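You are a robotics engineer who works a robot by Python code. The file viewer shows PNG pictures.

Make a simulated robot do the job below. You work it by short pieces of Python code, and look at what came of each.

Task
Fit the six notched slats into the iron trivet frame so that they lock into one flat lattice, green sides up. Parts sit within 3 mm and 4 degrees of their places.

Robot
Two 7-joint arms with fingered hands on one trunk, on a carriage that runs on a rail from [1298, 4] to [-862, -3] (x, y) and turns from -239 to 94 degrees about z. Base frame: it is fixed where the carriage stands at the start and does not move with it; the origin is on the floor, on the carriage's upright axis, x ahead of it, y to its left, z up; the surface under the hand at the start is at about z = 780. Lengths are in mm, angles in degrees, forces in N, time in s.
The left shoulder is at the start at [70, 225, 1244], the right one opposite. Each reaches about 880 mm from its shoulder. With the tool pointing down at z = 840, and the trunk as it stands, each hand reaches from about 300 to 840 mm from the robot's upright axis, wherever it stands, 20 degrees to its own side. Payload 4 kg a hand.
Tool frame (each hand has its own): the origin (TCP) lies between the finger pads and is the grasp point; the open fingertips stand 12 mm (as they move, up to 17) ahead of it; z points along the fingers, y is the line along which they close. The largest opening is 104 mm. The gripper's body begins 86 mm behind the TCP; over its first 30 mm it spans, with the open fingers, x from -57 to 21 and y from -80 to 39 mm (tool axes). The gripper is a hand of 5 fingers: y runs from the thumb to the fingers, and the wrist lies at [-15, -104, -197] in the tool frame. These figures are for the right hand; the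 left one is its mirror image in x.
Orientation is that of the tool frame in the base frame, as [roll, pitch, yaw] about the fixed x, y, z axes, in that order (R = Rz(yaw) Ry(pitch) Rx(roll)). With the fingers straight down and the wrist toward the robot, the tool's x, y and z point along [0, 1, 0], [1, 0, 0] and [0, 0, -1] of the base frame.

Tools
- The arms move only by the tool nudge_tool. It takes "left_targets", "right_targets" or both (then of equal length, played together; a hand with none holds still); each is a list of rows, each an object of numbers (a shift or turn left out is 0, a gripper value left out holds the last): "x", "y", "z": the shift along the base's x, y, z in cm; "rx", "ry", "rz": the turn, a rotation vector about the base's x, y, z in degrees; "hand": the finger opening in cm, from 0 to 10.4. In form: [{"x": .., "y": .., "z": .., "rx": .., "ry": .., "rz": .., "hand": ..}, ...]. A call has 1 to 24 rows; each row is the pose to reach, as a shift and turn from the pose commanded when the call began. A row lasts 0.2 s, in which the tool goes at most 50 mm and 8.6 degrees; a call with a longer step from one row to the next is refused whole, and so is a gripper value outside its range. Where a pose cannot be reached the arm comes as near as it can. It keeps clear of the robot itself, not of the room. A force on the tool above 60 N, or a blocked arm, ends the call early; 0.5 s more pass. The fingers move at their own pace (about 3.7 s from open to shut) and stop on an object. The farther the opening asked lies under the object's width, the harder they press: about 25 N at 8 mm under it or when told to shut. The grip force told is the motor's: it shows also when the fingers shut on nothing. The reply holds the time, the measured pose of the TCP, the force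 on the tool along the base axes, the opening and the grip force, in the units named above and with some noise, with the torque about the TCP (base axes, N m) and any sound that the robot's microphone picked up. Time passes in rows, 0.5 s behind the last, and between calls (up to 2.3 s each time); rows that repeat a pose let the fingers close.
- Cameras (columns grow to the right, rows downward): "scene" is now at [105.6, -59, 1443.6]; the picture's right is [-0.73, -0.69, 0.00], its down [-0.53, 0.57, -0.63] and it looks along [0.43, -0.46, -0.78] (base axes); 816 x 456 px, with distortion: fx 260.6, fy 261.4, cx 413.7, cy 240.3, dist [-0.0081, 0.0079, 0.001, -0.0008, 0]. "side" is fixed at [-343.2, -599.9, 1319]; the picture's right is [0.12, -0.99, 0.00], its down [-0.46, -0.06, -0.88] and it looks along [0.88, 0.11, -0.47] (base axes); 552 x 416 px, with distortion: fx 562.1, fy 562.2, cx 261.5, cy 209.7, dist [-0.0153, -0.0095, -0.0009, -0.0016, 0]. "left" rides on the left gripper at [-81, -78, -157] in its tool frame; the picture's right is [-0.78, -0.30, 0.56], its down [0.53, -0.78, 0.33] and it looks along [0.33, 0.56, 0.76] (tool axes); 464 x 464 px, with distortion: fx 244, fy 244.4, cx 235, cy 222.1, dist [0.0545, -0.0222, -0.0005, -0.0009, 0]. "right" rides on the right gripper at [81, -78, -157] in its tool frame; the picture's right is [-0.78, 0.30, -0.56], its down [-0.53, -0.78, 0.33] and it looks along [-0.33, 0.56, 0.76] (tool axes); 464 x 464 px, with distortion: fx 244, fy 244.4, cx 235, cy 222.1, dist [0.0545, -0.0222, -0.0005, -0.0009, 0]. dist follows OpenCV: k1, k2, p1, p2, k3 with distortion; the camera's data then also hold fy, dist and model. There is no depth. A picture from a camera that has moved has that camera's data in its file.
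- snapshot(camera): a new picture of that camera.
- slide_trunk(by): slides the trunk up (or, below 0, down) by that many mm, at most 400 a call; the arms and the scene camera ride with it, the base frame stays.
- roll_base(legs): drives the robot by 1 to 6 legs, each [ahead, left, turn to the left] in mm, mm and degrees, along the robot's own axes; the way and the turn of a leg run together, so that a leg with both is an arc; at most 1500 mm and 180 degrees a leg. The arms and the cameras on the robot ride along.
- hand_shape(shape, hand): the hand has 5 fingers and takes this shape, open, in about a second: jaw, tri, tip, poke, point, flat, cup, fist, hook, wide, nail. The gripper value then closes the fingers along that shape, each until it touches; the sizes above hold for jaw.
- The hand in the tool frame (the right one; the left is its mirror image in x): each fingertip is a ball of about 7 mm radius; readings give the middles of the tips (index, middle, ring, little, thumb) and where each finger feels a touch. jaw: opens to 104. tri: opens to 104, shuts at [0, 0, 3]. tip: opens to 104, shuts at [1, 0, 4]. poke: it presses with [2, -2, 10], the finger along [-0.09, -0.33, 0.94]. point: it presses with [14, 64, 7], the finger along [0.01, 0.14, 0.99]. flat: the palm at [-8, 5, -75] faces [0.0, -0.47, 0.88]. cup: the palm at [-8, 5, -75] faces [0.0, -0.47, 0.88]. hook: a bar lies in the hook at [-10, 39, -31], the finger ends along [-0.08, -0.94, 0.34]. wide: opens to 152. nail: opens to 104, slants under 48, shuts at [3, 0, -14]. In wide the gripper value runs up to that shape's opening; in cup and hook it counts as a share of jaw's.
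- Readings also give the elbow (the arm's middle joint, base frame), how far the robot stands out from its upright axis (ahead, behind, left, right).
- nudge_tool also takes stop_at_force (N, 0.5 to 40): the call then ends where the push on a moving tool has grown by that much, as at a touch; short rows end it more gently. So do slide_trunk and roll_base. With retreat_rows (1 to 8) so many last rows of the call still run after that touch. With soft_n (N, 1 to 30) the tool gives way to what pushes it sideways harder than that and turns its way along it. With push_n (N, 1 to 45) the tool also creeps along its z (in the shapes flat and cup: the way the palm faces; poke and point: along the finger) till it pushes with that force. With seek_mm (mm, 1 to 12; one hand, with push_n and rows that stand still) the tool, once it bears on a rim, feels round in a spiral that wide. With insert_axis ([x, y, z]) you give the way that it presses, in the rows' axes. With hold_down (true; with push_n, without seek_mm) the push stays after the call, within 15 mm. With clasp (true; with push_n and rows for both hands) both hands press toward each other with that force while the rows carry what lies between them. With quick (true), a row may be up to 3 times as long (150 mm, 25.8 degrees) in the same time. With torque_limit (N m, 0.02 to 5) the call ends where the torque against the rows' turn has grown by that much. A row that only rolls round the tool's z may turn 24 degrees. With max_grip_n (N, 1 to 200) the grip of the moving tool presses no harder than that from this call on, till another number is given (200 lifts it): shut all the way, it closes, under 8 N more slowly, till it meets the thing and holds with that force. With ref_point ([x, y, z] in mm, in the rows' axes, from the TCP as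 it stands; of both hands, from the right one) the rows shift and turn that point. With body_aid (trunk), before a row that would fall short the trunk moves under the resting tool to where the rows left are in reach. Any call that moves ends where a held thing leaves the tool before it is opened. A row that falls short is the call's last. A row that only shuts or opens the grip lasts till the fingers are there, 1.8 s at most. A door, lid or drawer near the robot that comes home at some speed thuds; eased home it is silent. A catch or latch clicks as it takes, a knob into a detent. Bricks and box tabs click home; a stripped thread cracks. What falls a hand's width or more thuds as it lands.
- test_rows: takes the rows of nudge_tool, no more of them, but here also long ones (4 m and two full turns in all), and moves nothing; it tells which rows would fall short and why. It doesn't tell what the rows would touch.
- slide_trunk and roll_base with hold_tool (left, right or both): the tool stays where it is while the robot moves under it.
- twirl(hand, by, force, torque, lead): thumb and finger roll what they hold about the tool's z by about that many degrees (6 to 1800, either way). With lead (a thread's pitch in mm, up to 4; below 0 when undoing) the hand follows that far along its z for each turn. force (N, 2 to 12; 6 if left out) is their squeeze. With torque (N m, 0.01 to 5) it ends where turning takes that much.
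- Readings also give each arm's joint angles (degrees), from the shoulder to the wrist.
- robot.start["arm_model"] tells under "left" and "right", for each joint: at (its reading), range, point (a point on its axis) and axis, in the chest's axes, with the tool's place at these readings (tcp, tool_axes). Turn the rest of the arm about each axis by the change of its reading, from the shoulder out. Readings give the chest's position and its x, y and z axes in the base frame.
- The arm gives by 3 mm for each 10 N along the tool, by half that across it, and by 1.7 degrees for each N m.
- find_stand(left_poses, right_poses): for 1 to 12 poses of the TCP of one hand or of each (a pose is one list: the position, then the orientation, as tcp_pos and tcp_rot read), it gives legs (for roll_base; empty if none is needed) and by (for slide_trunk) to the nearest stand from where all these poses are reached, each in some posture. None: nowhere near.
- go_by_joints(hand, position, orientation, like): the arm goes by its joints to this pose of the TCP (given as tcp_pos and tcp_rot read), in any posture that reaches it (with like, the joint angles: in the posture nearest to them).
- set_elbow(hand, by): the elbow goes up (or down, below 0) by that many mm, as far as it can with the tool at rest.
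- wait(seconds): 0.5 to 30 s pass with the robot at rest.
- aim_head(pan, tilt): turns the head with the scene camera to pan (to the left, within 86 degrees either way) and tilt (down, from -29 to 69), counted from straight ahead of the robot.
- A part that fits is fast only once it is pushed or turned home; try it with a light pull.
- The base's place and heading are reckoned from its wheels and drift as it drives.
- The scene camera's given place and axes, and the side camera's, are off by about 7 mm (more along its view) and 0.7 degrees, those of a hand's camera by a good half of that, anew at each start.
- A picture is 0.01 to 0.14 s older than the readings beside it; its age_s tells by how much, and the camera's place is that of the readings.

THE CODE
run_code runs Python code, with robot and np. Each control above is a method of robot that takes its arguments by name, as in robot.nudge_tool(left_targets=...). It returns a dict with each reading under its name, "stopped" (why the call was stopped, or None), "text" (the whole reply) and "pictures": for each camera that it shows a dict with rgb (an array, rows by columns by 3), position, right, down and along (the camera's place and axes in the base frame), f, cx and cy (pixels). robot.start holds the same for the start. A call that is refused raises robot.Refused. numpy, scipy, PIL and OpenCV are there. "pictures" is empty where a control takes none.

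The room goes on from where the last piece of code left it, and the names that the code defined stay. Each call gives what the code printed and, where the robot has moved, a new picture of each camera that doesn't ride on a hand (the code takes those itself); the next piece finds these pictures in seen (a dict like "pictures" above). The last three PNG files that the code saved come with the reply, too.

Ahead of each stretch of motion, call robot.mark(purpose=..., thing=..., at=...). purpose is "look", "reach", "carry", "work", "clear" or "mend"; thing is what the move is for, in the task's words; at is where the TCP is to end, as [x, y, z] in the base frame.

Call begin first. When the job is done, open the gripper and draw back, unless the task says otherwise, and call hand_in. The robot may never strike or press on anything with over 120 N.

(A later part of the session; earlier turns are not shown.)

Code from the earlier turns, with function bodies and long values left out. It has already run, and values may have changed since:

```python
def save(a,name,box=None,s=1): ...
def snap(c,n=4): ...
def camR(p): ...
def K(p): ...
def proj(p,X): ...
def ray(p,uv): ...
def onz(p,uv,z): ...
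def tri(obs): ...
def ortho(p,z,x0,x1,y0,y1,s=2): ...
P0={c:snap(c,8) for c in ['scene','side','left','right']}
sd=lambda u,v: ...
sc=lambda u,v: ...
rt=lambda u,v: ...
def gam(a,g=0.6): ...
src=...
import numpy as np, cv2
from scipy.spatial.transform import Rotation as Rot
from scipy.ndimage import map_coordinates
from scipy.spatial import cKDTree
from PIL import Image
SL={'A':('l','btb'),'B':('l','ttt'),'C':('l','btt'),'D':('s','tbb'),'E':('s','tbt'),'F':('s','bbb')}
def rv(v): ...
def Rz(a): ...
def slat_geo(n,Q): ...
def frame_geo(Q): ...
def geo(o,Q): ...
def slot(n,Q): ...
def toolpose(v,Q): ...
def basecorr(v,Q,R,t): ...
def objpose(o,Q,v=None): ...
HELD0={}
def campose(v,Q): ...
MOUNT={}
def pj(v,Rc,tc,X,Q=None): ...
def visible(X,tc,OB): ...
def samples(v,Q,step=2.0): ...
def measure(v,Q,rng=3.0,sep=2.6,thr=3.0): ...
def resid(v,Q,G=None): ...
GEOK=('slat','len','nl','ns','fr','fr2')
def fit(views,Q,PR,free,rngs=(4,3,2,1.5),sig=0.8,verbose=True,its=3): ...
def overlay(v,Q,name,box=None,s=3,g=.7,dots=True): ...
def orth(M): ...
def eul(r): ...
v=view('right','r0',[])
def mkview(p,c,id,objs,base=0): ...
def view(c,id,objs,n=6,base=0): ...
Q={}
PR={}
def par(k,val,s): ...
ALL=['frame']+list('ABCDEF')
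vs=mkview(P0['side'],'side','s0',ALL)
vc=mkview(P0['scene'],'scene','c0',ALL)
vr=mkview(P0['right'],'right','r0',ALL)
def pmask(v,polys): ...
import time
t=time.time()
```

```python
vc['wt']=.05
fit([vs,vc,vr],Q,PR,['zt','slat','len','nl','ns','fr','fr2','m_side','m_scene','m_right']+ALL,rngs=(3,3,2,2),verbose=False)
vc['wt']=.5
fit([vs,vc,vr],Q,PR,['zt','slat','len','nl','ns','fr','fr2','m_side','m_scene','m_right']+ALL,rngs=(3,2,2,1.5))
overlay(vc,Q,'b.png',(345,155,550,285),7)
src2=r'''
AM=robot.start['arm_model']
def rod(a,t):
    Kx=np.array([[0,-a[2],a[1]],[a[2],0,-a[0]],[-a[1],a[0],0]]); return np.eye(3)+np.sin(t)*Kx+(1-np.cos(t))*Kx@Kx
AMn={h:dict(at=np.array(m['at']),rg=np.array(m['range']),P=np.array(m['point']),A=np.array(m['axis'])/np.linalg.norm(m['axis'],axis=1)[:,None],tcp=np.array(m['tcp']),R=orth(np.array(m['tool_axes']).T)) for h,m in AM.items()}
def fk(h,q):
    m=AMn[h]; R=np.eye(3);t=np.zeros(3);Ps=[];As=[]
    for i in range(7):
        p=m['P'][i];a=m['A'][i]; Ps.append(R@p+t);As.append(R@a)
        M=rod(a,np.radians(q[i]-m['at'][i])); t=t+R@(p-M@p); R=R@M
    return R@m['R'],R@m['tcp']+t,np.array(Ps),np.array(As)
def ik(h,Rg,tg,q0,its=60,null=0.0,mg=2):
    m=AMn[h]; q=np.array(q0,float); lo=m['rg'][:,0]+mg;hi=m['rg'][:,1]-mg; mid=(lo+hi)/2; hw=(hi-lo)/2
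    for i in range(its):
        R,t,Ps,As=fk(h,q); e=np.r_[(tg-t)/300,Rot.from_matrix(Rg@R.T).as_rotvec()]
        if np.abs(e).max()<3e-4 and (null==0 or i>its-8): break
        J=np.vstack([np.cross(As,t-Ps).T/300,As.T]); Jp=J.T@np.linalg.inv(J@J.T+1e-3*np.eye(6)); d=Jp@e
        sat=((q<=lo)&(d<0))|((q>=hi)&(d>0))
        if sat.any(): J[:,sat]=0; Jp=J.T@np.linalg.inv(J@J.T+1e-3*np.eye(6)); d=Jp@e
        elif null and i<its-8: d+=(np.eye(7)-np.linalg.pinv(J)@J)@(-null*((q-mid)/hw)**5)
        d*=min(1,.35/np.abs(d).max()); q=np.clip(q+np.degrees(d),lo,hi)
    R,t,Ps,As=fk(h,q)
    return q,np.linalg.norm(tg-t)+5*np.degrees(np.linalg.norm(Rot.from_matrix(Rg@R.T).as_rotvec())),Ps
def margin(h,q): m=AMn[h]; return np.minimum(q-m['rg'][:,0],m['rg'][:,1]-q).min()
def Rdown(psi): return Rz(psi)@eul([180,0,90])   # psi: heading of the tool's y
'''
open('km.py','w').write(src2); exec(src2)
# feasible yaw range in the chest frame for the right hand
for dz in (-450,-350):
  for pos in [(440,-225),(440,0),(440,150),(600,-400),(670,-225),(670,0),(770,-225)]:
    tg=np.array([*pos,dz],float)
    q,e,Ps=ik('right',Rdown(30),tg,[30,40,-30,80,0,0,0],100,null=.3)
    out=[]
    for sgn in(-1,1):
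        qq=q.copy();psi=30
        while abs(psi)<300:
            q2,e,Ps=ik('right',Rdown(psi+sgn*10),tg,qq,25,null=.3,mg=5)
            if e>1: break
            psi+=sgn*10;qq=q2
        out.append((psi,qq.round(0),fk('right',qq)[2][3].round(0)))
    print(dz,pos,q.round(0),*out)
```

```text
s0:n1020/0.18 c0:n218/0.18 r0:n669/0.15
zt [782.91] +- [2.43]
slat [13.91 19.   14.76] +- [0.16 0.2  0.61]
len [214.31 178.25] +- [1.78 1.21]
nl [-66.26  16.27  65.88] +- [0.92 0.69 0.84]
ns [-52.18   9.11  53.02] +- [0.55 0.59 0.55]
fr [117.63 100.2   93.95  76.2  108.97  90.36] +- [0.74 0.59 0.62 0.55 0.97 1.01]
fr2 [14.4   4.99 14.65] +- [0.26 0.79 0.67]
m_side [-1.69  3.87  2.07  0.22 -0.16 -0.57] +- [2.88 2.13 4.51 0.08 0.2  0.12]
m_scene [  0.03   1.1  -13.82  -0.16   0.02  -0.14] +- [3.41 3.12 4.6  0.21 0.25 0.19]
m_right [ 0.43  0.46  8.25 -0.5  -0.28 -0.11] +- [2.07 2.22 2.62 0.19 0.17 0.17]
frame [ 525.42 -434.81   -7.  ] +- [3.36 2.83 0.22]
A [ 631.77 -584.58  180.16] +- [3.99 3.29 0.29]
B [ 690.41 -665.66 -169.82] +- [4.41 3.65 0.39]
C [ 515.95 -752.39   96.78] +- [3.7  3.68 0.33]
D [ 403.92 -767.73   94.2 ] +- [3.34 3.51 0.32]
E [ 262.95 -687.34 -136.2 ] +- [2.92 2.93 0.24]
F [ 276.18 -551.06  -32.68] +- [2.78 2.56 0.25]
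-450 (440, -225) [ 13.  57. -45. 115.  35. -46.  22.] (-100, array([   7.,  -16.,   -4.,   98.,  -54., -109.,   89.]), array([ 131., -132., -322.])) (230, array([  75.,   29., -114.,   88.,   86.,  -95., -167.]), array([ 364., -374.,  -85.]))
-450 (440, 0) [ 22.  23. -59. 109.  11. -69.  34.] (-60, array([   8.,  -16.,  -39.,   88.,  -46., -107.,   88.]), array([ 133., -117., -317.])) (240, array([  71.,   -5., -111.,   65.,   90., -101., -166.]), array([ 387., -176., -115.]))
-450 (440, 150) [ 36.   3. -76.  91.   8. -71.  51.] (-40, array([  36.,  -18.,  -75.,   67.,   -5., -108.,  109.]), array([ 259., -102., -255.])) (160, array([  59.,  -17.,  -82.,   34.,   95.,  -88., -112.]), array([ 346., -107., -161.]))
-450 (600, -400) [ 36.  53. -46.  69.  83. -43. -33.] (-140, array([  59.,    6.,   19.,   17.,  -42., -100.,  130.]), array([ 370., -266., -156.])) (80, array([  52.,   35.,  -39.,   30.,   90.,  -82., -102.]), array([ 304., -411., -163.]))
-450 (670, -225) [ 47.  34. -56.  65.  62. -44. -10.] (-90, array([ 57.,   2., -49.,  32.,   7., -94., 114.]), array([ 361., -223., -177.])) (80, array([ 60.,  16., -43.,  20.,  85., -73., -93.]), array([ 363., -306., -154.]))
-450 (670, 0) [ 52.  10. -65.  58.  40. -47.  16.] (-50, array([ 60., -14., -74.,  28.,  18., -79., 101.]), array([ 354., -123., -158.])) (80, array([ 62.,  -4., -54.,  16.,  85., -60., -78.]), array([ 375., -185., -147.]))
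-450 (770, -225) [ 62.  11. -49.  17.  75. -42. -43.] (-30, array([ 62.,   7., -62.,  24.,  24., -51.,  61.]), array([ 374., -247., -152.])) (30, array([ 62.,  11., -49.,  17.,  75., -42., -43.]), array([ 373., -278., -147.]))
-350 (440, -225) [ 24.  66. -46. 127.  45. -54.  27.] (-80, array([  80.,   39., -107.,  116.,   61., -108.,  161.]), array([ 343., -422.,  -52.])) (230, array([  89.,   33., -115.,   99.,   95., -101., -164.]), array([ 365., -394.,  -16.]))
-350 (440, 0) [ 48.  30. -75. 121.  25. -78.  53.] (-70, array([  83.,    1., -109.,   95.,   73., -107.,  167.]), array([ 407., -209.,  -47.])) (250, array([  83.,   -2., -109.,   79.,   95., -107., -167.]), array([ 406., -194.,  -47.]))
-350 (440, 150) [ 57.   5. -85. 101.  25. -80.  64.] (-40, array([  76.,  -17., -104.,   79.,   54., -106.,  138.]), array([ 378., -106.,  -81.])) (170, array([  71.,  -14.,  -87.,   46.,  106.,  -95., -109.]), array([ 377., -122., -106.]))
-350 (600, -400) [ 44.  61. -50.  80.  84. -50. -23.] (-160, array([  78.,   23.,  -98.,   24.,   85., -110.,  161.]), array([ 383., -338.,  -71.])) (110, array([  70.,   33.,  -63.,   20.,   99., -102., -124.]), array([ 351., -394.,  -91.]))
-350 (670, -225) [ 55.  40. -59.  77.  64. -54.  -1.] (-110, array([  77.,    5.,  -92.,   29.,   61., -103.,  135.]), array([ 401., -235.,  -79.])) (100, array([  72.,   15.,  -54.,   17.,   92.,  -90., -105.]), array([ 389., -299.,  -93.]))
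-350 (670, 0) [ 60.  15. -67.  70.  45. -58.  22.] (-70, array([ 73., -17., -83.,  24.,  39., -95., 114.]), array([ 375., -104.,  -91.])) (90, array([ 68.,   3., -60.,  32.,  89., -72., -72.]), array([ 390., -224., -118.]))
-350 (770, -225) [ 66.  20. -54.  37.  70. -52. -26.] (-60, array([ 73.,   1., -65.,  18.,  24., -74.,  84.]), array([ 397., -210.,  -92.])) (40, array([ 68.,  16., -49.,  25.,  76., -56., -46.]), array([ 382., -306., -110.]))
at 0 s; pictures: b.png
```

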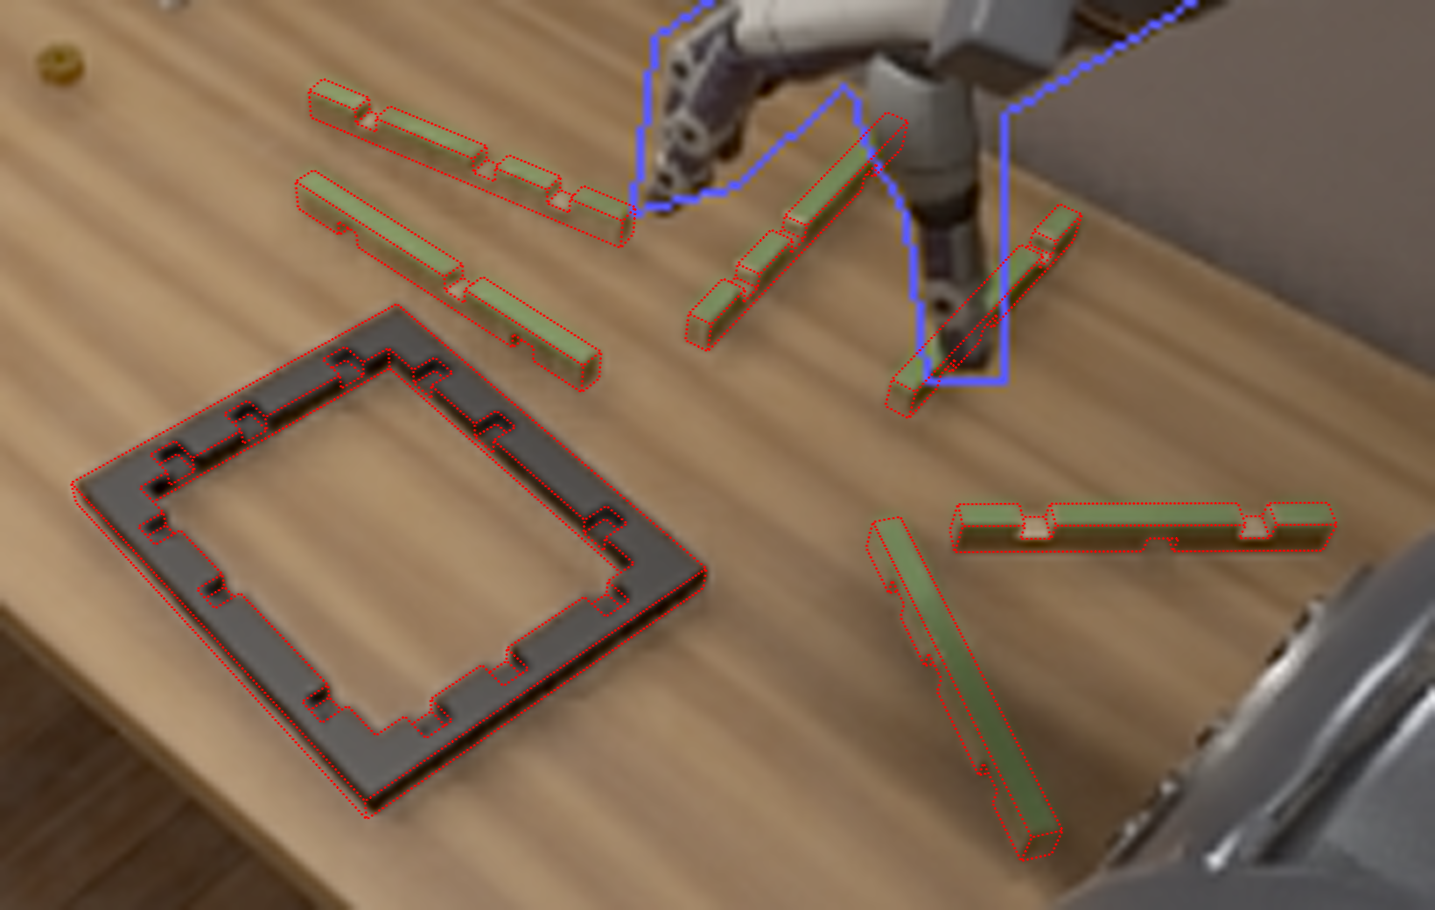

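```python
UG={'A':-12,'B':-12,'C':-12,'D':-21.5,'E':-21.5,'F':-21.5}
def wrap(a): return (a+180)%360-180
def pickplace(n,sg):
    R,t=objpose(n,Q); p0=t+R@[UG[n],0,14]; psi0=Q[n][2]+90*sg
    Rf,tf=objpose('frame',Q); x,y,a=slot(n,Q); p1=tf+Rf@(np.array([x,y,5])+Rz(a)@[UG[n],0,14]); psi1=Q['frame'][2]+a+90*sg
    return p0,wrap(psi0),p1,wrap(psi1)
def tochest(st,p,psi): return Rdown(psi-st[1]),Rz(-st[1])@(p-np.array([st[0],0,st[2]]))
def qmargin(q): return min(margin('right',q),q[3]-15)
def path(st,q,pa,psa,pb,psb):
    n=int(max(2,abs(psb-psa)/20,np.linalg.norm(pb-pa)/100))+1; mm=99
    for s in np.linspace(0,1,n)[1:]:
        q,e,Ps=ik('right',*tochest(st,pa+(pb-pa)*s,psa+(psb-psa)*s),q,16,null=.3,mg=0)
        mm=min(mm,qmargin(q)-(e if e>1 else 0))
        if mm<-5: break
    return q,mm
def evalst(st,verbose=False):
    pc=np.array([480,-560,880.]); psc=np.degrees(np.arctan2(*(pc-(np.array([st[0],0,0])+Rz(st[1])@[70,-225,0]))[[1,0]]))+15
    qc,e,_=ik('right',*tochest(st,pc,psc),[30,70,-40,100,50,-40,0],80,null=.3)
    res={}
    for n in 'BECDAF':
        opts=[]
        for sg in(1,-1):
            p0,a0,p1,a1=pickplace(n,sg)
            a0=psc+wrap(a0-psc); q0,m0=path(st,qc,pc,psc,p0,a0)
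            if m0<-5: continue
            a1=psc+wrap(a1-psc); q1,m1=path(st,q0,p0+[0,0,50],a0,p1+[0,0,50],a1); q1,m2=path(st,q1,p1+[0,0,50],a1,p1,a1)
            opts.append((round(min(m0,m1,m2)),sg,round(a0),round(a1),q0.round(0),q1.round(0)))
        opts.sort(key=lambda o:-o[0]); res[n]=opts[0][:4] if opts else (-99,)
        if verbose:
            for o in opts: print(n,*o)
    return res
t=time.time()
for st in [(0,0,1244),(100,0,1244),(200,0,1244),(300,0,1244),(100,0,1170),(200,0,1170),(200,-20,1244),(300,-20,1244),(400,-20,1244),(300,-40,1200),(400,-40,1200),(500,-40,1200),(400,-40,1244),(500,-60,1200),(600,-60,1200)]:
    r=evalst(st); print(st,min(x[0] for x in r.values()),r)
print(time.time()-t)
# card and wall
for nm,a,b in [('card top near',(426,53),(389,82)),('card top far',(407,25),(326,58)),('card foot near',(351,158),(370,153))]:
    print(nm,tri([(P0['side'],np.array(a)),(P0['scene'],np.array(b))]))
print(onz(P0['side'],[(430,165),(313,160),(254,155)],782))
```

```text
(0, 0, 1244) -99 {'B': (-99,), 'E': (-80, 1, -46, -187), 'C': (-99,), 'D': (-99,), 'A': (-99,), 'F': (12, -1, -123, -7)}
(100, 0, 1244) -99 {'B': (10, 1, -80, 83), 'E': (21, -1, 134, -7), 'C': (-99,), 'D': (-18, -1, 4, -7), 'A': (34, 1, -90, 83), 'F': (0, -1, -123, -7)}
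(200, 0, 1244) 0 {'B': (25, 1, -80, 83), 'E': (0, -1, 134, -7), 'C': (4, -1, 7, -97), 'D': (0, -1, 4, -7), 'A': (33, 1, -90, 83), 'F': (0, -1, -123, -7)}
(300, 0, 1244) -52 {'B': (29, 1, -80, 83), 'E': (0, -1, -226, -7), 'C': (19, 1, -173, 83), 'D': (0, -1, 4, -7), 'A': (23, 1, -90, 83), 'F': (-52, 1, 57, -187)}
(100, 0, 1170) -99 {'B': (28, 1, -80, 83), 'E': (14, -1, 134, -7), 'C': (-99,), 'D': (15, -1, 4, -7), 'A': (26, 1, -90, 83), 'F': (6, -1, -123, -7)}
(200, 0, 1170) -10 {'B': (34, 1, -80, 83), 'E': (5, -1, 134, -7), 'C': (16, 1, -173, 83), 'D': (20, -1, 4, -7), 'A': (23, 1, -90, 83), 'F': (-10, -1, -123, -7)}
(200, -20, 1244) 1 {'B': (26, 1, -80, 83), 'E': (2, -1, 134, -7), 'C': (1, -1, 7, -97), 'D': (22, -1, 4, -7), 'A': (27, 1, -90, 83), 'F': (11, -1, -123, -7)}
(300, -20, 1244) -33 {'B': (36, 1, -80, 83), 'E': (10, -1, 134, -7), 'C': (12, 1, -173, 83), 'D': (-33, -1, 4, -7), 'A': (27, 1, -90, 83), 'F': (1, -1, -123, -7)}
(400, -20, 1244) 0 {'B': (26, 1, -80, 83), 'E': (0, -1, -226, -7), 'C': (17, 1, -173, 83), 'D': (14, -1, 4, -7), 'A': (20, 1, -90, 83), 'F': (1, -1, -123, -7)}
(300, -40, 1200) 0 {'B': (32, 1, -80, 83), 'E': (0, -1, 134, -7), 'C': (2, -1, 7, -97), 'D': (24, -1, 4, -7), 'A': (22, 1, -90, 83), 'F': (6, -1, -123, -7)}
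(400, -40, 1200) -156 {'B': (32, 1, -80, 83), 'E': (-156, 1, -46, -187), 'C': (5, 1, -173, 83), 'D': (19, -1, 4, -7), 'A': (19, 1, -90, 83), 'F': (1, -1, -123, -7)}
(500, -40, 1200) -152 {'B': (24, 1, -80, 83), 'E': (0, -1, -226, -7), 'C': (4, 1, -173, 83), 'D': (-152, 1, -176, -187), 'A': (16, 1, -90, 83), 'F': (3, -1, -123, -7)}
(400, -40, 1244) -133 {'B': (37, 1, -80, 83), 'E': (-133, 1, -46, -187), 'C': (9, -1, 7, -97), 'D': (17, -1, 4, -7), 'A': (25, 1, -90, 83), 'F': (6, -1, -123, -7)}
(500, -60, 1200) -117 {'B': (27, 1, -80, 83), 'E': (0, -1, -226, -7), 'C': (2, -1, 7, -97), 'D': (-117, 1, -176, -187), 'A': (23, 1, -90, 83), 'F': (7, -1, -123, -7)}
(600, -60, 1200) -118 {'B': (25, 1, -80, 83), 'E': (6, -1, -226, -7), 'C': (9, 1, -173, 83), 'D': (-118, 1, -176, -187), 'A': (20, 1, -90, 83), 'F': (4, -1, -123, -7)}
4.630756378173828
card top near (array([ 938.95, -805.23, 1043.71]), [array([-0.7,  1.4]), array([ 0.1, -1. ])])
card top far (array([1374.2 , -812.26, 1032.13]), [array([-0. ,  0.1]), array([-0. , -0.1])])
card foot near (array([ 935.64, -662.28,  794.15]), [array([ 0.5, -0.8]), array([-0. ,  0.5])])
[[ 939.69 -850.9   782.  ]
 [ 935.79 -569.75  782.  ]
 [ 949.75 -422.04  782.  ]]
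at 0 s; pictures: none, as the robot has not moved
```

```python
def manifold(Rg,tg,h='right'):
    for q0 in ([40,50,-60,80,60,-60,0],[60,60,-90,80,60,-80,120],[40,60,-80,70,90,-80,-120],[0,70,-30,70,60,-60,-60]):
        q,e,_=ik(h,Rg,tg,q0,40,mg=-25)
        if e<1 and q[5]<0 and q[3]>0: break
    else: return np.zeros((0,7))
    out=[q]
    for sg in(1,-1):
        qq=q.copy();prev=None
        for i in range(30):
            R,t,Ps,As=fk(h,qq); J=np.vstack([np.cross(As,t-Ps).T/300,As.T]); nv=np.linalg.svd(J)[2][-1]
            nv=nv*(np.sign(nv@prev) if prev is not None else sg*np.sign(nv[2])); prev=nv
            qq,e,_=ik(h,Rg,tg,qq+nv*12,4,mg=-100)
            if margin(h,qq)<-30: break
            out.append(qq)
    return np.array(out)
def best(st,p,psi):
    M=manifold(*tochest(st,p,psi))
    if not len(M): return -99,np.zeros(7)
    m=[min(margin('right',q),q[3]-15) for q in M]; i=int(np.argmax(m)); return round(m[i]),M[i]
def ev2(st):
    r={}
    for n in 'BECDAF':
        o=[]
        for sg in(1,-1):
            p0,a0,p1,a1=pickplace(n,sg); b0=best(st,p0,a0);b1=best(st,p1,a1); o.append((min(b0[0],b1[0]),sg,b0[0],b1[0]))
        r[n]=max(o)
    return r
t=time.time()
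for hd,xs in [(0,(150,220,300)),(-20,(220,300,380)),(-40,(300,380,460)),(-60,(420,500,580)),(-90,(550,650))]:
    for x in xs:
        for z in (1244,1160):
            r=ev2((x,hd,z)); print((x,hd,z),min(v[0] for v in r.values()),{k:v[1:] for k,v in r.items()})
print(time.time()-t)
```

```text
(150, 0, 1244) 12 {'B': (1, 35, 51), 'E': (1, 12, 19), 'C': (-1, 14, 15), 'D': (-1, 19, 39), 'A': (1, 43, 46), 'F': (1, 12, 13)}
(150, 0, 1160) 10 {'B': (1, 47, 37), 'E': (1, 21, 21), 'C': (-1, 32, 10), 'D': (-1, 18, 30), 'A': (1, 36, 32), 'F': (1, 18, 16)}
(220, 0, 1244) 9 {'B': (1, 54, 30), 'E': (1, 9, 22), 'C': (-1, 26, 14), 'D': (-1, 15, 30), 'A': (1, 43, 24), 'F': (1, 10, 17)}
(220, 0, 1160) 11 {'B': (1, 49, 34), 'E': (1, 11, 23), 'C': (1, 27, 28), 'D': (-1, 25, 21), 'A': (1, 35, 34), 'F': (1, 13, 19)}
(300, 0, 1244) 1 {'B': (1, 59, 29), 'E': (1, 1, 23), 'C': (1, 32, 29), 'D': (-1, 20, 23), 'A': (1, 41, 25), 'F': (1, 6, 20)}
(300, 0, 1160) -1 {'B': (1, 50, 26), 'E': (1, -1, 18), 'C': (1, 35, 19), 'D': (1, 36, 19), 'A': (1, 31, 33), 'F': (1, 9, 21)}
(220, -20, 1244) 13 {'B': (1, 34, 53), 'E': (1, 40, 21), 'C': (-1, 18, 13), 'D': (-1, 24, 39), 'A': (1, 39, 47), 'F': (-1, 18, 32)}
(220, -20, 1160) 10 {'B': (1, 46, 44), 'E': (1, 33, 22), 'C': (-1, 35, 10), 'D': (-1, 39, 30), 'A': (1, 34, 43), 'F': (1, 34, 16)}
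(300, -20, 1244) 16 {'B': (1, 52, 42), 'E': (1, 19, 23), 'C': (-1, 31, 16), 'D': (-1, 28, 29), 'A': (1, 39, 49), 'F': (1, 17, 19)}
(300, -20, 1160) 18 {'B': (1, 46, 33), 'E': (1, 27, 21), 'C': (1, 31, 27), 'D': (1, 41, 18), 'A': (1, 32, 42), 'F': (1, 27, 21)}
(380, -20, 1244) 11 {'B': (1, 52, 34), 'E': (1, 11, 24), 'C': (1, 36, 28), 'D': (-1, 26, 22), 'A': (1, 39, 44), 'F': (1, 12, 22)}
(380, -20, 1160) 16 {'B': (1, 46, 24), 'E': (1, 16, 17), 'C': (1, 36, 18), 'D': (1, 44, 21), 'A': (1, 30, 35), 'F': (1, 22, 21)}
(300, -40, 1244) -3 {'B': (1, 29, 49), 'E': (-1, -3, 24), 'C': (-1, 0, 16), 'D': (-1, 12, 41), 'A': (1, 40, 45), 'F': (-1, 21, 34)}
(300, -40, 1160) 10 {'B': (1, 42, 47), 'E': (1, 37, 19), 'C': (-1, 26, 11), 'D': (-1, 30, 32), 'A': (1, 36, 41), 'F': (-1, 10, 25)}
(380, -40, 1244) -5 {'B': (1, 50, 45), 'E': (1, 48, -5), 'C': (-1, 22, 19), 'D': (-1, 17, 31), 'A': (1, 37, 48), 'F': (-1, 18, 26)}
(380, -40, 1160) 18 {'B': (1, 45, 36), 'E': (1, 39, 22), 'C': (1, 23, 29), 'D': (-1, 34, 22), 'A': (1, 33, 44), 'F': (1, 37, 18)}
(460, -40, 1244) -2 {'B': (1, 52, 37), 'E': (1, 12, -2), 'C': (1, 28, 30), 'D': (-1, 15, 24), 'A': (1, 37, 47), 'F': (-1, 20, 21)}
(460, -40, 1160) -11 {'B': (1, 44, 27), 'E': (-1, -11, 8), 'C': (1, 23, 21), 'D': (1, 29, 18), 'A': (1, 32, 38), 'F': (1, 35, 20)}
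(420, -60, 1244) -99 {'B': (1, 32, 44), 'E': (1, 57, -4), 'C': (1, -99, 46), 'D': (1, -99, -8), 'A': (1, 40, 41), 'F': (-1, 25, 35)}
(420, -60, 1160) -10 {'B': (1, 37, 41), 'E': (-1, -10, 17), 'C': (-1, 2, 15), 'D': (-1, -7, 32), 'A': (1, 35, 39), 'F': (-1, 15, 25)}
(500, -60, 1244) -99 {'B': (1, 47, 45), 'E': (1, 61, -1), 'C': (1, -99, 40), 'D': (1, -99, -5), 'A': (1, 41, 41), 'F': (-1, 25, 29)}
(500, -60, 1160) -16 {'B': (1, 48, 38), 'E': (-1, -16, 15), 'C': (1, 12, 31), 'D': (-1, -5, 24), 'A': (1, 35, 37), 'F': (-1, 15, 19)}
(580, -60, 1244) -4 {'B': (1, 54, 41), 'E': (-1, 33, 26), 'C': (1, 15, 34), 'D': (1, 13, -4), 'A': (1, 42, 39), 'F': (-1, 29, 27)}
(580, -60, 1160) -15 {'B': (1, 49, 32), 'E': (1, 38, -15), 'C': (1, 27, 24), 'D': (1, 29, -14), 'A': (1, 33, 34), 'F': (-1, 19, 17)}
(550, -90, 1244) -99 {'B': (1, 4, 35), 'E': (1, 39, -1), 'C': (1, -99, 38), 'D': (1, -99, 1), 'A': (1, 24, 29), 'F': (-1, 43, 48)}
(550, -90, 1160) -99 {'B': (1, 12, 35), 'E': (1, 50, -3), 'C': (1, -99, 36), 'D': (1, -99, -1), 'A': (1, 26, 28), 'F': (-1, 33, 39)}
(650, -90, 1244) -99 {'B': (1, 26, 33), 'E': (1, 24, 4), 'C': (1, -99, 37), 'D': (1, -99, -1), 'A': (1, 40, 31), 'F': (-1, 47, 45)}
(650, -90, 1160) -99 {'B': (1, 30, 32), 'E': (1, 38, -1), 'C': (1, -99, 35), 'D': (1, -99, -1), 'A': (1, 42, 27), 'F': (-1, 37, 36)}
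17.377318859100342
at 0 s; pictures: none, as the robot has not moved
```

```python
def row(R0,t0,R,t,hand=None):
    d=(t-t0)/10; r=np.degrees(Rot.from_matrix(R@R0.T).as_rotvec())
    o=dict(x=float(d[0]),y=float(d[1]),z=float(d[2]),rx=float(r[0]),ry=float(r[1]),rz=float(r[2]))
    if hand is not None: o['hand']=float(hand)
    return o
R_s=Rdown(0); t_s=np.array([337.4,-465,1056.1])
def emu(st,wps):
    rows=[]
    for p,psi in wps:
        R,t=tochest(st,np.array(p,float),psi); rows.append(row(R_s,t_s,R,t+[0,0,1244.3]))
    return robot.test_rows(right_targets=rows)
up=np.array([0,0,70.])
def seq(n,sg,a0=None,a1=None):
    p0,b0,p1,b1=pickplace(n,sg); a0=b0 if a0 is None else a0; a1=b1 if a1 is None else a1
    return [(p0+up,a0),(p0,a0),(p0+up,a0),((p0+p1)/2+up,(a0+a1)/2),(p1+up,a1),(p1,a1),(p1+up,a1)]
st=(220,-20,1200)
r=emu(st,seq('B',1)+seq('E',1,-46,-187)); print(r)
r=emu(st,seq('B',1)+seq('E',-1)); print(r['text'])
r=emu(st,seq('C',-1)+seq('D',-1)+seq('A',1)); print(r['text'])
r=emu(st,seq('A',1)+[([420,-520,870],-20)]+seq('F',-1)); print(r['text'])
for n in 'BECDAF':
    for sg in(1,-1):
        p0,a0,p1,a1=pickplace(n,sg); print(n,sg,round(a0),round(a1),*[(b[0],b[1].round()) for b in(best(st,p0,a0),best(st,p1,a1))])
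```

```text
{'stopped': None, 'text': 'right hand would fall short: row 11, 12, 13, 14 (row 11: joint 2, 5 at its end (1 is at the shoulder); short by 87.0 mm and 42.0 degrees; another posture of the arm reaches the last pose; with body_aid the robot looks for a place from which the rows are in reach)\nright fingertips at the last pose, as now bent (base frame): [[321.0, -359.0, 913.0], [316.0, -343.0, 912.0], [312.0, -326.0, 916.0], [311.0, -311.0, 935.0], [434.0, -327.0, 914.0]]', 'right hand would fall short': 'row 11, 12, 13, 14 (row 11: joint 2, 5 at its end (1 is at the shoulder); short by 87.0 mm and 42.0 degrees; another posture of the arm reaches the last pose; with body_aid the robot looks for a place from which the rows are in reach)', 'right fingertips at the last pose, as now bent (base frame)': [[321.0, -359.0, 913.0], [316.0, -343.0, 912.0], [312.0, -326.0, 916.0], [311.0, -311.0, 935.0], [434.0, -327.0, 914.0]], 'pictures': {}}
every row is in reach
right fingertips at the last pose, as now bent (base frame): [[431.0, -321.0, 913.0], [436.0, -337.0, 912.0], [440.0, -354.0, 916.0], [441.0, -369.0, 935.0], [319.0, -353.0, 914.0]]
right hand would fall short: row 4, 5, 6, 7, 8, 15, 16, 17, 18 (row 4: joint 5, 7 at its end (1 is at the shoulder); short by 30.0 mm and 8.0 degrees; another posture of the arm reaches the last pose; with body_aid the robot looks for a place from which the rows are in reach)
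right fingertips at the last pose, as now bent (base frame): [[417.0, -303.0, 913.0], [433.0, -298.0, 912.0], [450.0, -294.0, 916.0], [465.0, -293.0, 935.0], [449.0, -415.0, 914.0]]
every row is in reach
right fingertips at the last pose, as now bent (base frame): [[512.0, -303.0, 913.0], [516.0, -319.0, 912.0], [520.0, -335.0, 916.0], [522.0, -351.0, 935.0], [399.0, -335.0, 914.0]]
B 1 -80 83 (41, array([ 55.,  39., -58.,  56.,  26., -72.,  80.])) (48, array([ 50.,  67., -73.,  96., 112., -65., -88.]))
B -1 100 -97 (-99, array([0., 0., 0., 0., 0., 0., 0.])) (15, array([  80.,   49., -118.,  118.,   50.,  -97.,  157.]))
E 1 -46 173 (37, array([  53.,  109., -106.,  107.,    6.,  -15.,  100.])) (22, array([  83.,   55., -116.,   99.,  100.,  -91., -150.]))
E -1 134 -7 (4, array([  10.,   76.,  -29.,   70.,   91., -104., -168.])) (16, array([-28.,  40.,  13., 128.,  41., -62.,   2.]))
C 1 -173 83 (-99, array([0., 0., 0., 0., 0., 0., 0.])) (43, array([ 37.,  62., -58., 101., 102., -68., -79.]))
C -1 7 -97 (28, array([  75.,   28.,  115.,   43.,  -56.,  -78., -111.])) (10, array([  78.,   43., -115.,  119.,   52., -102.,  162.]))
D 1 -176 173 (18, array([  67.,   22.,   92.,   33., -109.,  -84.,  105.])) (10, array([  76.,   37., -102.,   67.,   99., -102., -162.]))
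D -1 4 -7 (33, array([ 12.,  70., -16.,  48., 114., -60., -74.])) (34, array([ 28.,  66., -52., 110.,  41., -46.,  36.]))
A 1 -90 83 (38, array([  78.,   47., -109.,   81.,   49.,  -77.,  119.])) (45, array([ 56.,  69., -81.,  87., 119., -69., -99.]))
A -1 90 -97 (-99, array([0., 0., 0., 0., 0., 0., 0.])) (24, array([  83.,   57., -120.,  116.,   47.,  -91.,  148.]))
F 1 57 173 (28, array([  70.,  107., -116.,  101.,  136.,  -52., -117.])) (15, array([  80.,   44., -109.,   81.,  102.,  -97., -157.]))
F -1 -123 -7 (12, array([ 44.,  95., -96., 132.,  36., -85., 159.])) (26, array([ 21.,  74., -51., 118.,  37., -42.,  43.]))
at 0 s; pictures: scene, side
```

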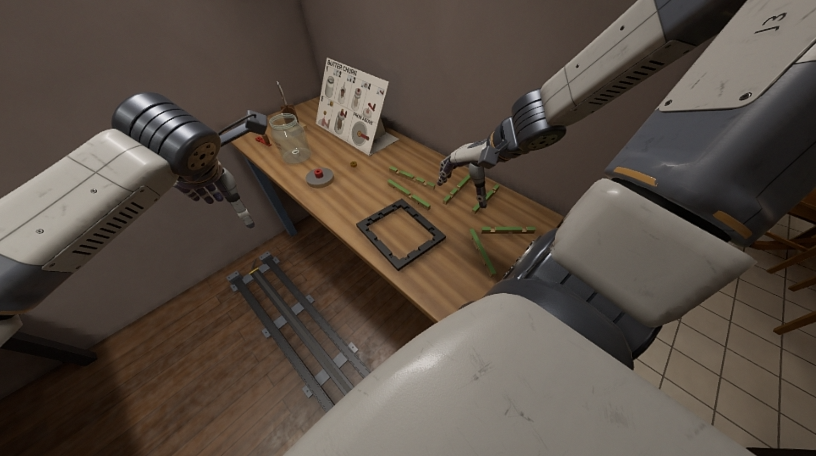

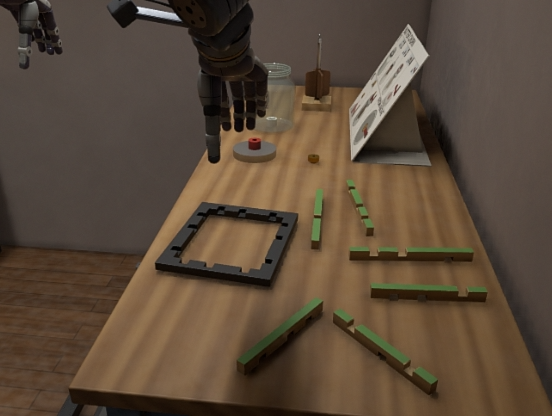

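```python
def short(r): return r.get('right hand would fall short','ok')[:46]
t=time.time()
for st in [(150,0,1244),(150,0,1200),(110,0,1200),(190,0,1244),(150,-10,1200),(190,-10,1244),(190,-10,1200),(180,-20,1200),(220,-20,1244),(260,-20,1244),(230,-10,1244),(280,-30,1244),(100,10,1200),(140,10,1244)]:
    a=emu(st,seq('B',1)+seq('E',-1)+seq('C',-1)); b=emu(st,seq('D',-1)+seq('A',1)+[([420,-520,870],-20)]+seq('F',-1)); c=emu(st,seq('A',1)+seq('F',1))
    print(st,'|',short(a),'|',short(b),'|',short(c))
print(time.time()-t)
```

```text
(150, 0, 1244) | row 9, 15, 16, 17 (row 9: joint 3, 7 at its en | ok | ok
(150, 0, 1200) | row 16 (row 16: joint 5 at its end (1 is at th | ok | ok
(110, 0, 1200) | ok | ok | ok
(190, 0, 1244) | ok | ok | ok
(150, -10, 1200) | ok | row 9, 10, 13 (row 9: joint 1, 2 at its end (1 | row 12, 13, 14 (row 12: joint 6, 7 at its end 
(190, -10, 1244) | row 9 (row 9: joint 7 at its end (1 is at the  | row 6, 8, 9, 10, 13 (row 6: joint 1 at its end | row 12, 13, 14 (row 12: joint 6, 7 at its end 
(190, -10, 1200) | ok | row 9 (row 9: joint 1, 2 at its end (1 is at t | row 12, 13, 14 (row 12: joint 6, 7 at its end 
(180, -20, 1200) | ok | row 8, 9, 10, 11, 16, 17, 18, 19, 20 (row 8: j | row 12, 13, 14 (row 12: joint 6, 7 at its end 
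(220, -20, 1244) | row 13, 15, 16, 17, 18, 19, 20, 21 (row 13: jo | row 8, 9, 10, 11, 16, 17, 18, 19, 20 (row 8: j | row 12, 13, 14 (row 12: joint 6, 7 at its end 
(260, -20, 1244) | ok | row 6, 8, 9, 10, 13 (row 6: joint 1 at its end | row 12, 13, 14 (row 12: joint 6, 7 at its end 
(230, -10, 1244) | row 8, 9 (row 8: joint 7 at its end (1 is at t | ok | row 12, 13, 14 (row 12: joint 2, 5 at its end 
(280, -30, 1244) | ok | row 8, 9, 10, 11, 16, 17, 18, 19, 20 (row 8: j | row 12, 13, 14 (row 12: joint 6, 7 at its end 
(100, 10, 1200) | ok | ok | ok
(140, 10, 1244) | ok | ok | ok
68.41573095321655
at 0 s; pictures: scene, side
```

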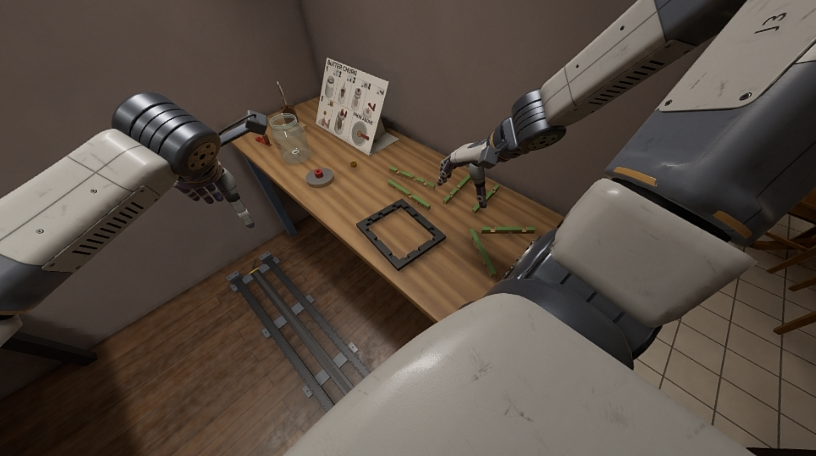

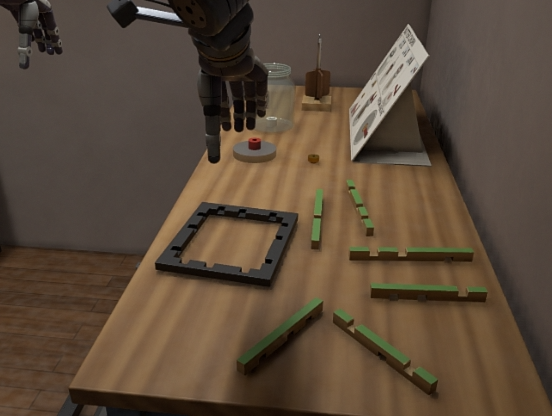

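```python
def show(r,full=False):
    global last; last=r
    ks=['time_s','right_tcp_pos','right_tcp_rot','right_contact_force','right_torque','right_grip_width','right_grip_force','right_joint angles']
    print('stopped:',r['stopped'],*['%s=%s'%(k.replace('right_',''),r.get(k)) for k in ks])
    skip=set(ks)|{'stopped','text','pictures','stands out','chest axes','head pan, tilt','trunk travel left (down, up)','right_shape','robot x, y, heading','chest position','right_elbow'}
    print('   ',{k:v for k,v in r.items() if (k not in skip or(full and k not in('text','pictures') and k not in ks)) and not k.startswith('left')})
p0,a0,p1,a1=pickplace('B',1)
robot.mark(purpose='reach',thing='long slat with three top notches',at=[float(x) for x in p0])
r=robot.roll_base(legs=[[190,0,0]]); show(r,True)
r=robot.hand_shape(shape='tri',hand='right'); show(r,True)
v1=view('right','r1',ALL,base=1); print(v1['tt'],Rot.from_matrix(v1['Rt']).as_euler('xyz',degrees=True))
overlay(v1,Q,'a.png',None,3)
```

```text
stopped: None time_s=2.2 tcp_pos=[526.6, -463.6, 1057.0] tcp_rot=[179.8, 0.0, 90.2] contact_force=[0.2, -0.1, 0.2] torque=[-0.02, 0.0, 0.0] grip_width=103.5 grip_force=0.0 joint angles=[7.7, 144.3, -52.8, 132.5, 60.2, 5.5, 59.4]
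    {'stopped': None, 'right_shape': 'jaw', 'right_fingertips': [[6.1, 57.9, 3.7], [-11.2, 58.9, 4.0], [-27.7, 59.3, -0.8], [-43.6, 56.5, -18.7], [0.6, -59.4, 2.5]], 'right_elbow': [238.2, -434.8, 1509.6], 'trunk travel left (down, up)': [-739.0, 201.0], 'robot x, y, heading': [185.9, 1.3, 0.1], 'stands out': [1331.0, 1270.0, 298.0, 531.0], 'chest position': [186.8, 1.4, 1243.9], 'chest axes': [[1.0, 0.0056, 0.0012], [-0.0056, 1.0, 0.0], [-0.0012, 0.0, 1.0]], 'head pan, tilt': [-46.7, 51.2]}
stopped: None time_s=3.1 tcp_pos=[527.6, -463.7, 1056.9] tcp_rot=[179.9, 0.0, 90.2] contact_force=[-1.0, 0.4, -0.2] torque=[0.01, 0.01, 0.0] grip_width=102.1 grip_force=0.1 joint angles=[7.7, 144.3, -52.8, 132.6, 60.2, 5.5, 59.4]
    {'stopped': None, 'right_shape': 'tri', 'right_fingertips': [[8.4, 58.1, 3.2], [-8.9, 58.4, 3.7], [-26.8, -7.6, -49.9], [-37.4, -8.9, -55.1], [0.7, -59.9, 1.7]], 'right_elbow': [237.3, -436.9, 1507.9], 'trunk travel left (down, up)': [-739.0, 201.0], 'robot x, y, heading': [186.0, 1.3, 0.1], 'stands out': [1331.0, 1270.0, 298.0, 531.0], 'chest position': [187.8, 1.2, 1244.8], 'chest axes': [[1.0, 0.0056, -0.0002], [-0.0056, 1.0, 0.0], [0.0002, 0.0, 1.0]], 'head pan, tilt': [-46.7, 51.2]}
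[ 527.29 -464.42 1056.5 ] [-179.94    0.05   90.24]
at 3 s; pictures: scene, side, a.png
```

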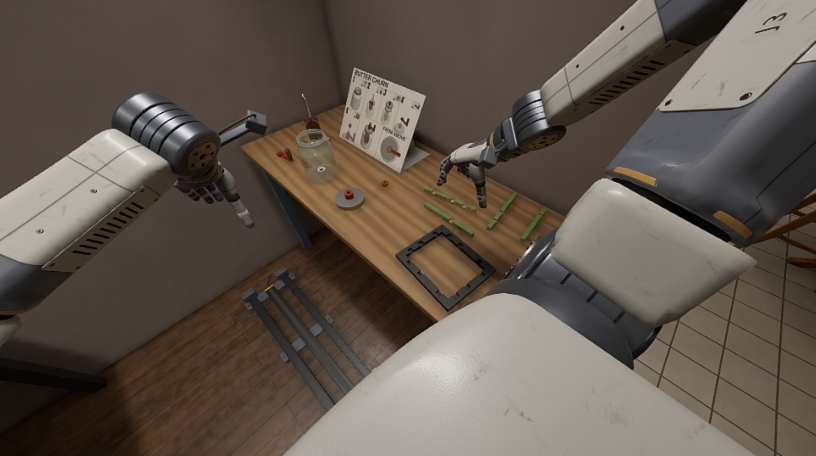

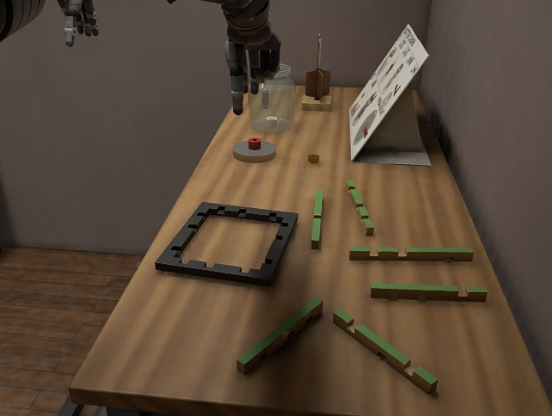

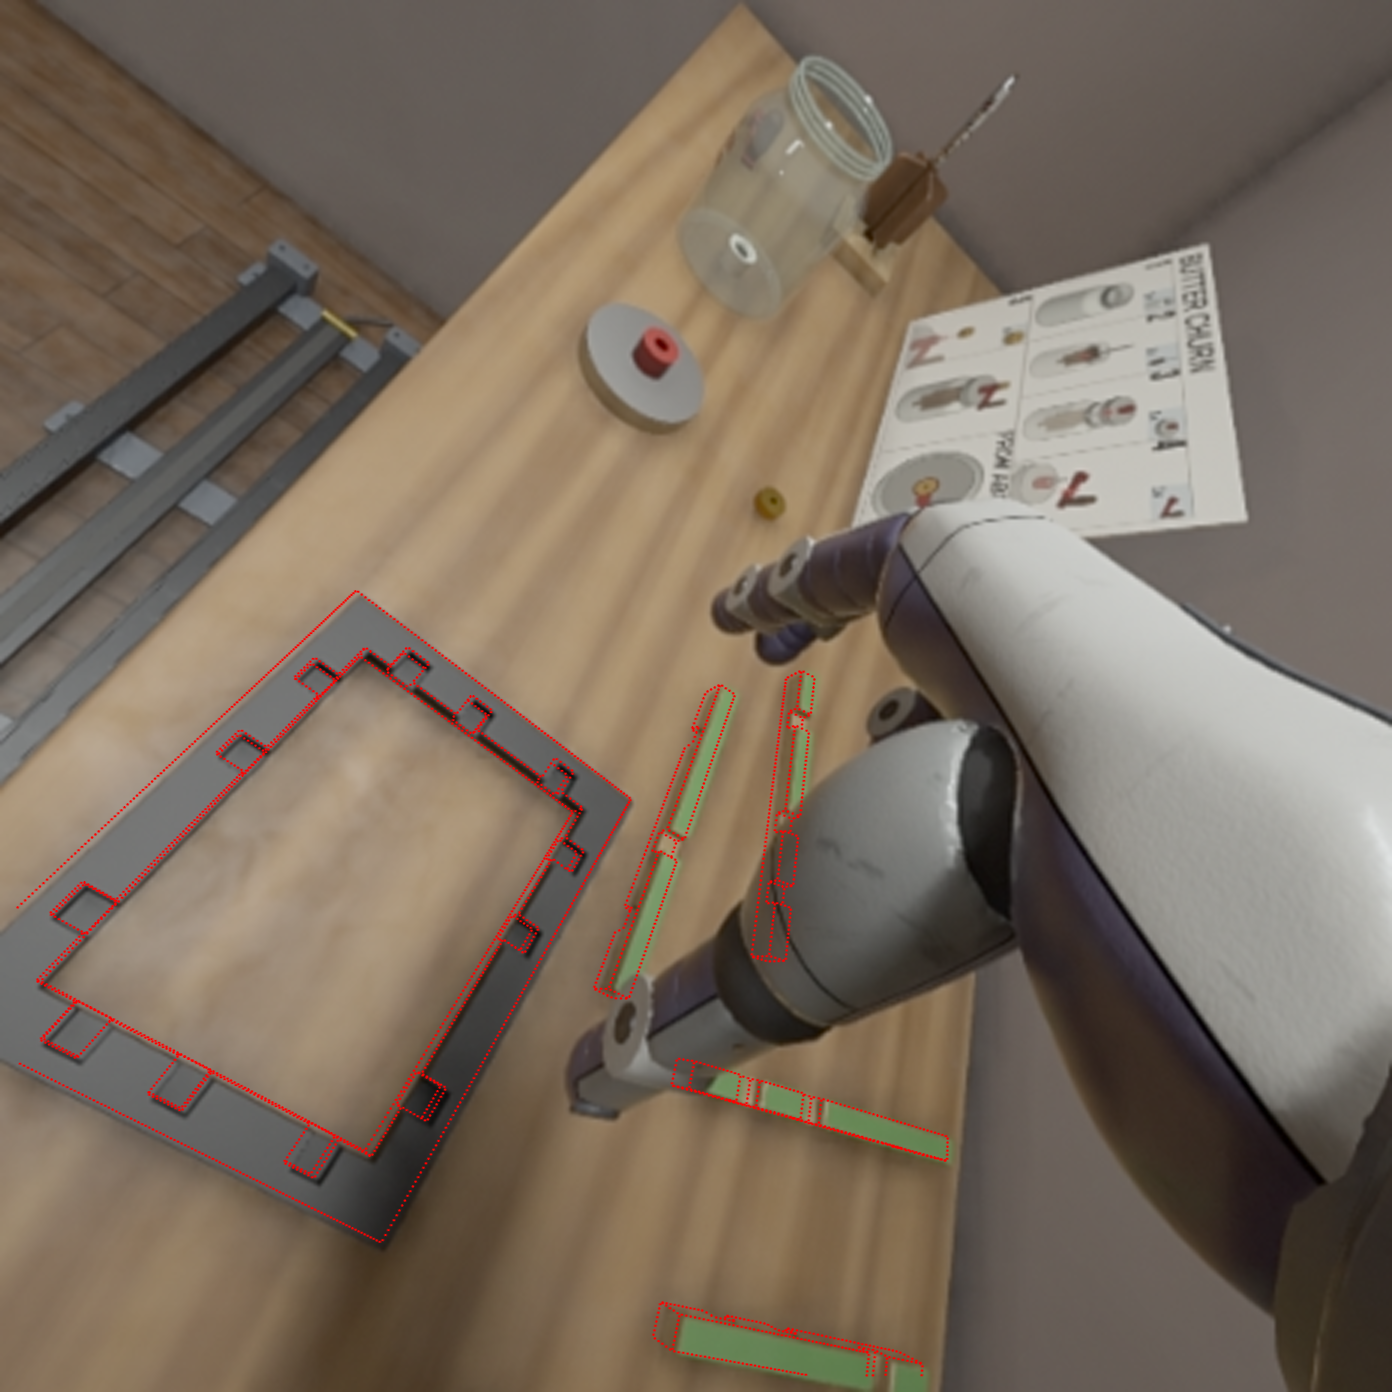

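```python
pmask(v1,[np.array([(700,600),(800,528),(950,495),(1060,510),(1392,705),(1392,1392),(1260,1392),(1000,975),(690,1090),(610,1130),(560,1115),(555,1060),(620,975),(705,925),(780,795),(858,735),(862,695),(905,675),(870,632),(780,675),(705,635)])/3])
par('base_0',[0]*6,[2,1,.3,.03,.03,.2])
def addv(v,s=(.25,.25,.25,.04,.04,.04)): par('v_'+v['id'],[0]*6,list(s)); return v
addv(v1); addv(vr)
def tcp():
    v=mkview(robot.snapshot(camera='right')['pictures']['right'],'right','x',[]); return v['Rt'],v['tt']
def psi_of(R): return np.degrees(np.arctan2(R[1,1],R[0,1]))
def plan(wps,vmax=42,wmax=8.2,smooth=True,start=None):
    # wps: list of (R,t,hand or None); rounded corners, eased ends
    R0,t0=start or tcp(); Rs=[R0]+[w[0] for w in wps]; ts=[t0]+[np.array(w[1],float) for w in wps]
    X=[np.zeros(6)]; yaw=0
    for i in range(1,len(Rs)):
        yaw+=wrap(psi_of(Rs[i])-psi_of(Rs[i-1])); tl=np.degrees(Rot.from_matrix((Rz(yaw)@R0).T@Rs[i]).as_rotvec())
        X.append(np.r_[ts[i]-t0,yaw,tl[:2]])
    X=np.array(X); cost=lambda D:np.maximum(np.linalg.norm(D[:,:3],axis=1)/vmax,np.linalg.norm(D[:,3:],axis=1)/wmax)
    s=np.r_[0,np.cumsum(cost(np.diff(X,axis=0))+1e-6)]; ss=np.linspace(0,s[-1],400); D=np.array([np.interp(ss,s,X[:,k]) for k in range(6)]).T
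    if smooth and len(wps)>1:
        k=int(min(100,400/s[-1]*.6))
        if k>0:
            Pd=np.vstack([2*D[0]-D[k:0:-1],D,2*D[-1]-D[-2:-k-2:-1]]); D=np.array([np.convolve(Pd[:,j],np.ones(2*k+1)/(2*k+1),'valid') for j in range(6)]).T
    c=np.r_[0,np.cumsum(cost(np.diff(D,axis=0))+1e-9)]
    n=1
    while True:
        sp=np.minimum(1,np.minimum(np.arange(1,n+1)*.42,np.arange(n,0,-1)*.36))
        if sp.sum()>=c[-1]: break
        n+=1
    u=np.cumsum(sp)/sp.sum()*c[-1]; P=np.array([np.interp(u,c,D[:,k]) for k in range(6)]).T; su=np.interp(u,c,ss)
    out=[]
    for p,q in zip(P,su):
        i=min(len(wps)-1,int(np.searchsorted(s,q-1e-6))-1)
        out.append((Rz(p[3])@R0@rv([p[4],p[5],0]),t0+p[:3],wps[max(i,0)][2]))
    out[-1]=(wps[-1][0],ts[-1],wps[-1][2])
    return (R0,t0),out
def go(wps,test=True,vmax=42,wmax=8.2,**kw):
    (R0,t0),P=plan(wps,vmax,wmax)
    if test:
        ii=np.unique(np.linspace(0,len(P)-1,min(24,len(P))).round().astype(int))
        r=robot.test_rows(right_targets=[row(R0,t0,*P[i]) for i in ii])
        if 'right hand would fall short' in r: raise RuntimeError(r['text'])
    while P:
        k=len(P) if len(P)<=24 else min(24,(len(P)+1)//2); C,P=P[:k],P[k:]
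        r=robot.nudge_tool(right_targets=[row(R0,t0,*c) for c in C],**kw); R0,t0=C[-1][:2]
        if r['stopped']: break
    show(r); R,t=tcp(); print('   pose err',t-wps[-1][1],np.degrees(Rot.from_matrix(R@wps[-1][0].T).as_rotvec()))
    return r
GE=['zt','slat','len','nl','ns','fr','fr2','m_side','m_scene','m_right','base_0']
fit([vs,vc,vr,v1],Q,PR,GE+ALL+['v_r0','v_r1'],rngs=(4,3,2,1.5))
p0,a0,p1,a1=pickplace('B',1); print(p0,a0)
r=go([(Rdown(a0),p0+[0,0,55],4.0)])
v2=addv(view('right','r2',ALL,base=1)); overlay(v2,Q,'a.png',None,3)
```

```text
s0:n1010/0.18 c0:n214/0.14 r0:n673/0.14 r1:n637/0.13
zt [783.84] +- [2.29]
slat [13.92 18.91 14.63] +- [0.14 0.18 0.56]
len [215.3  178.48] +- [1.46 1.05]
nl [-66.73  15.55  65.62] +- [0.51 0.55 0.59]
ns [-52.35   9.51  52.77] +- [0.45 0.38 0.42]
fr [117.83 100.31  94.15  76.54 108.96  90.72] +- [0.57 0.48 0.47 0.42 0.83 1.14]
fr2 [14.3   5.   15.46] +- [0.24 0.69 0.48]
m_side [-3.69  3.65  2.4   0.26  0.17 -0.58] +- [2.85 2.1  4.52 0.06 0.16 0.09]
m_scene [  0.07   1.04 -12.04   0.01   0.01   0.02] +- [3.41 3.11 4.4  0.2  0.24 0.17]
m_right [ 0.63  1.    9.79 -0.41 -0.04  0.05] +- [2.06 2.21 2.56 0.13 0.12 0.15]
base_0 [-0.88 -1.64  0.17  0.    0.   -0.01] +- [0.96 0.62 0.28 0.03 0.03 0.08]
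frame [ 526.49 -438.98   -7.18] +- [2.68 2.44 0.18]
A [ 633.4  -589.04  179.88] +- [3.04 2.74 0.21]
B [ 692.04 -670.51 -170.17] +- [3.26 3.03 0.31]
C [ 516.84 -756.04   96.64] +- [2.85 3.08 0.25]
D [ 404.6  -770.92   93.95] +- [2.76 2.99 0.26]
E [ 263.37 -689.79 -136.44] +- [2.7  2.62 0.21]
F [ 276.89 -553.58  -32.89] +- [2.62 2.34 0.22]
v_r0 [-0.   -0.11  0.11 -0.01  0.   -0.01] +- [0.25 0.25 0.24 0.04 0.04 0.04]
v_r1 [ 0.02  0.09 -0.14  0.01  0.01  0.  ] +- [0.25 0.25 0.24 0.04 0.04 0.04]
[ 703.87 -668.46  797.84] -80.16611982628496
stopped: None time_s=6.1 tcp_pos=[705.4, -667.1, 852.9] tcp_rot=[-180.0, -0.2, 10.0] contact_force=[-0.9, -0.2, -0.3] torque=[-0.03, 0.0, -0.01] grip_width=40.4 grip_force=0.1 joint angles=[32.8, 63.8, -39.0, 67.5, 33.3, -72.3, 85.2]
    {'right_fingertips': [[9.1, 27.2, 3.8], [-8.2, 26.6, 4.1], [-24.8, -7.1, -55.4], [-36.8, -8.2, -62.3], [0.2, -28.4, 3.3]], "right joints allow a turn about the tool's z of": [50.0, -60.0]}
   pose err [ 0.74  1.18 -0.17] [ 0.15 -0.16  0.02]
at 6 s; pictures: scene, side, a.png
```

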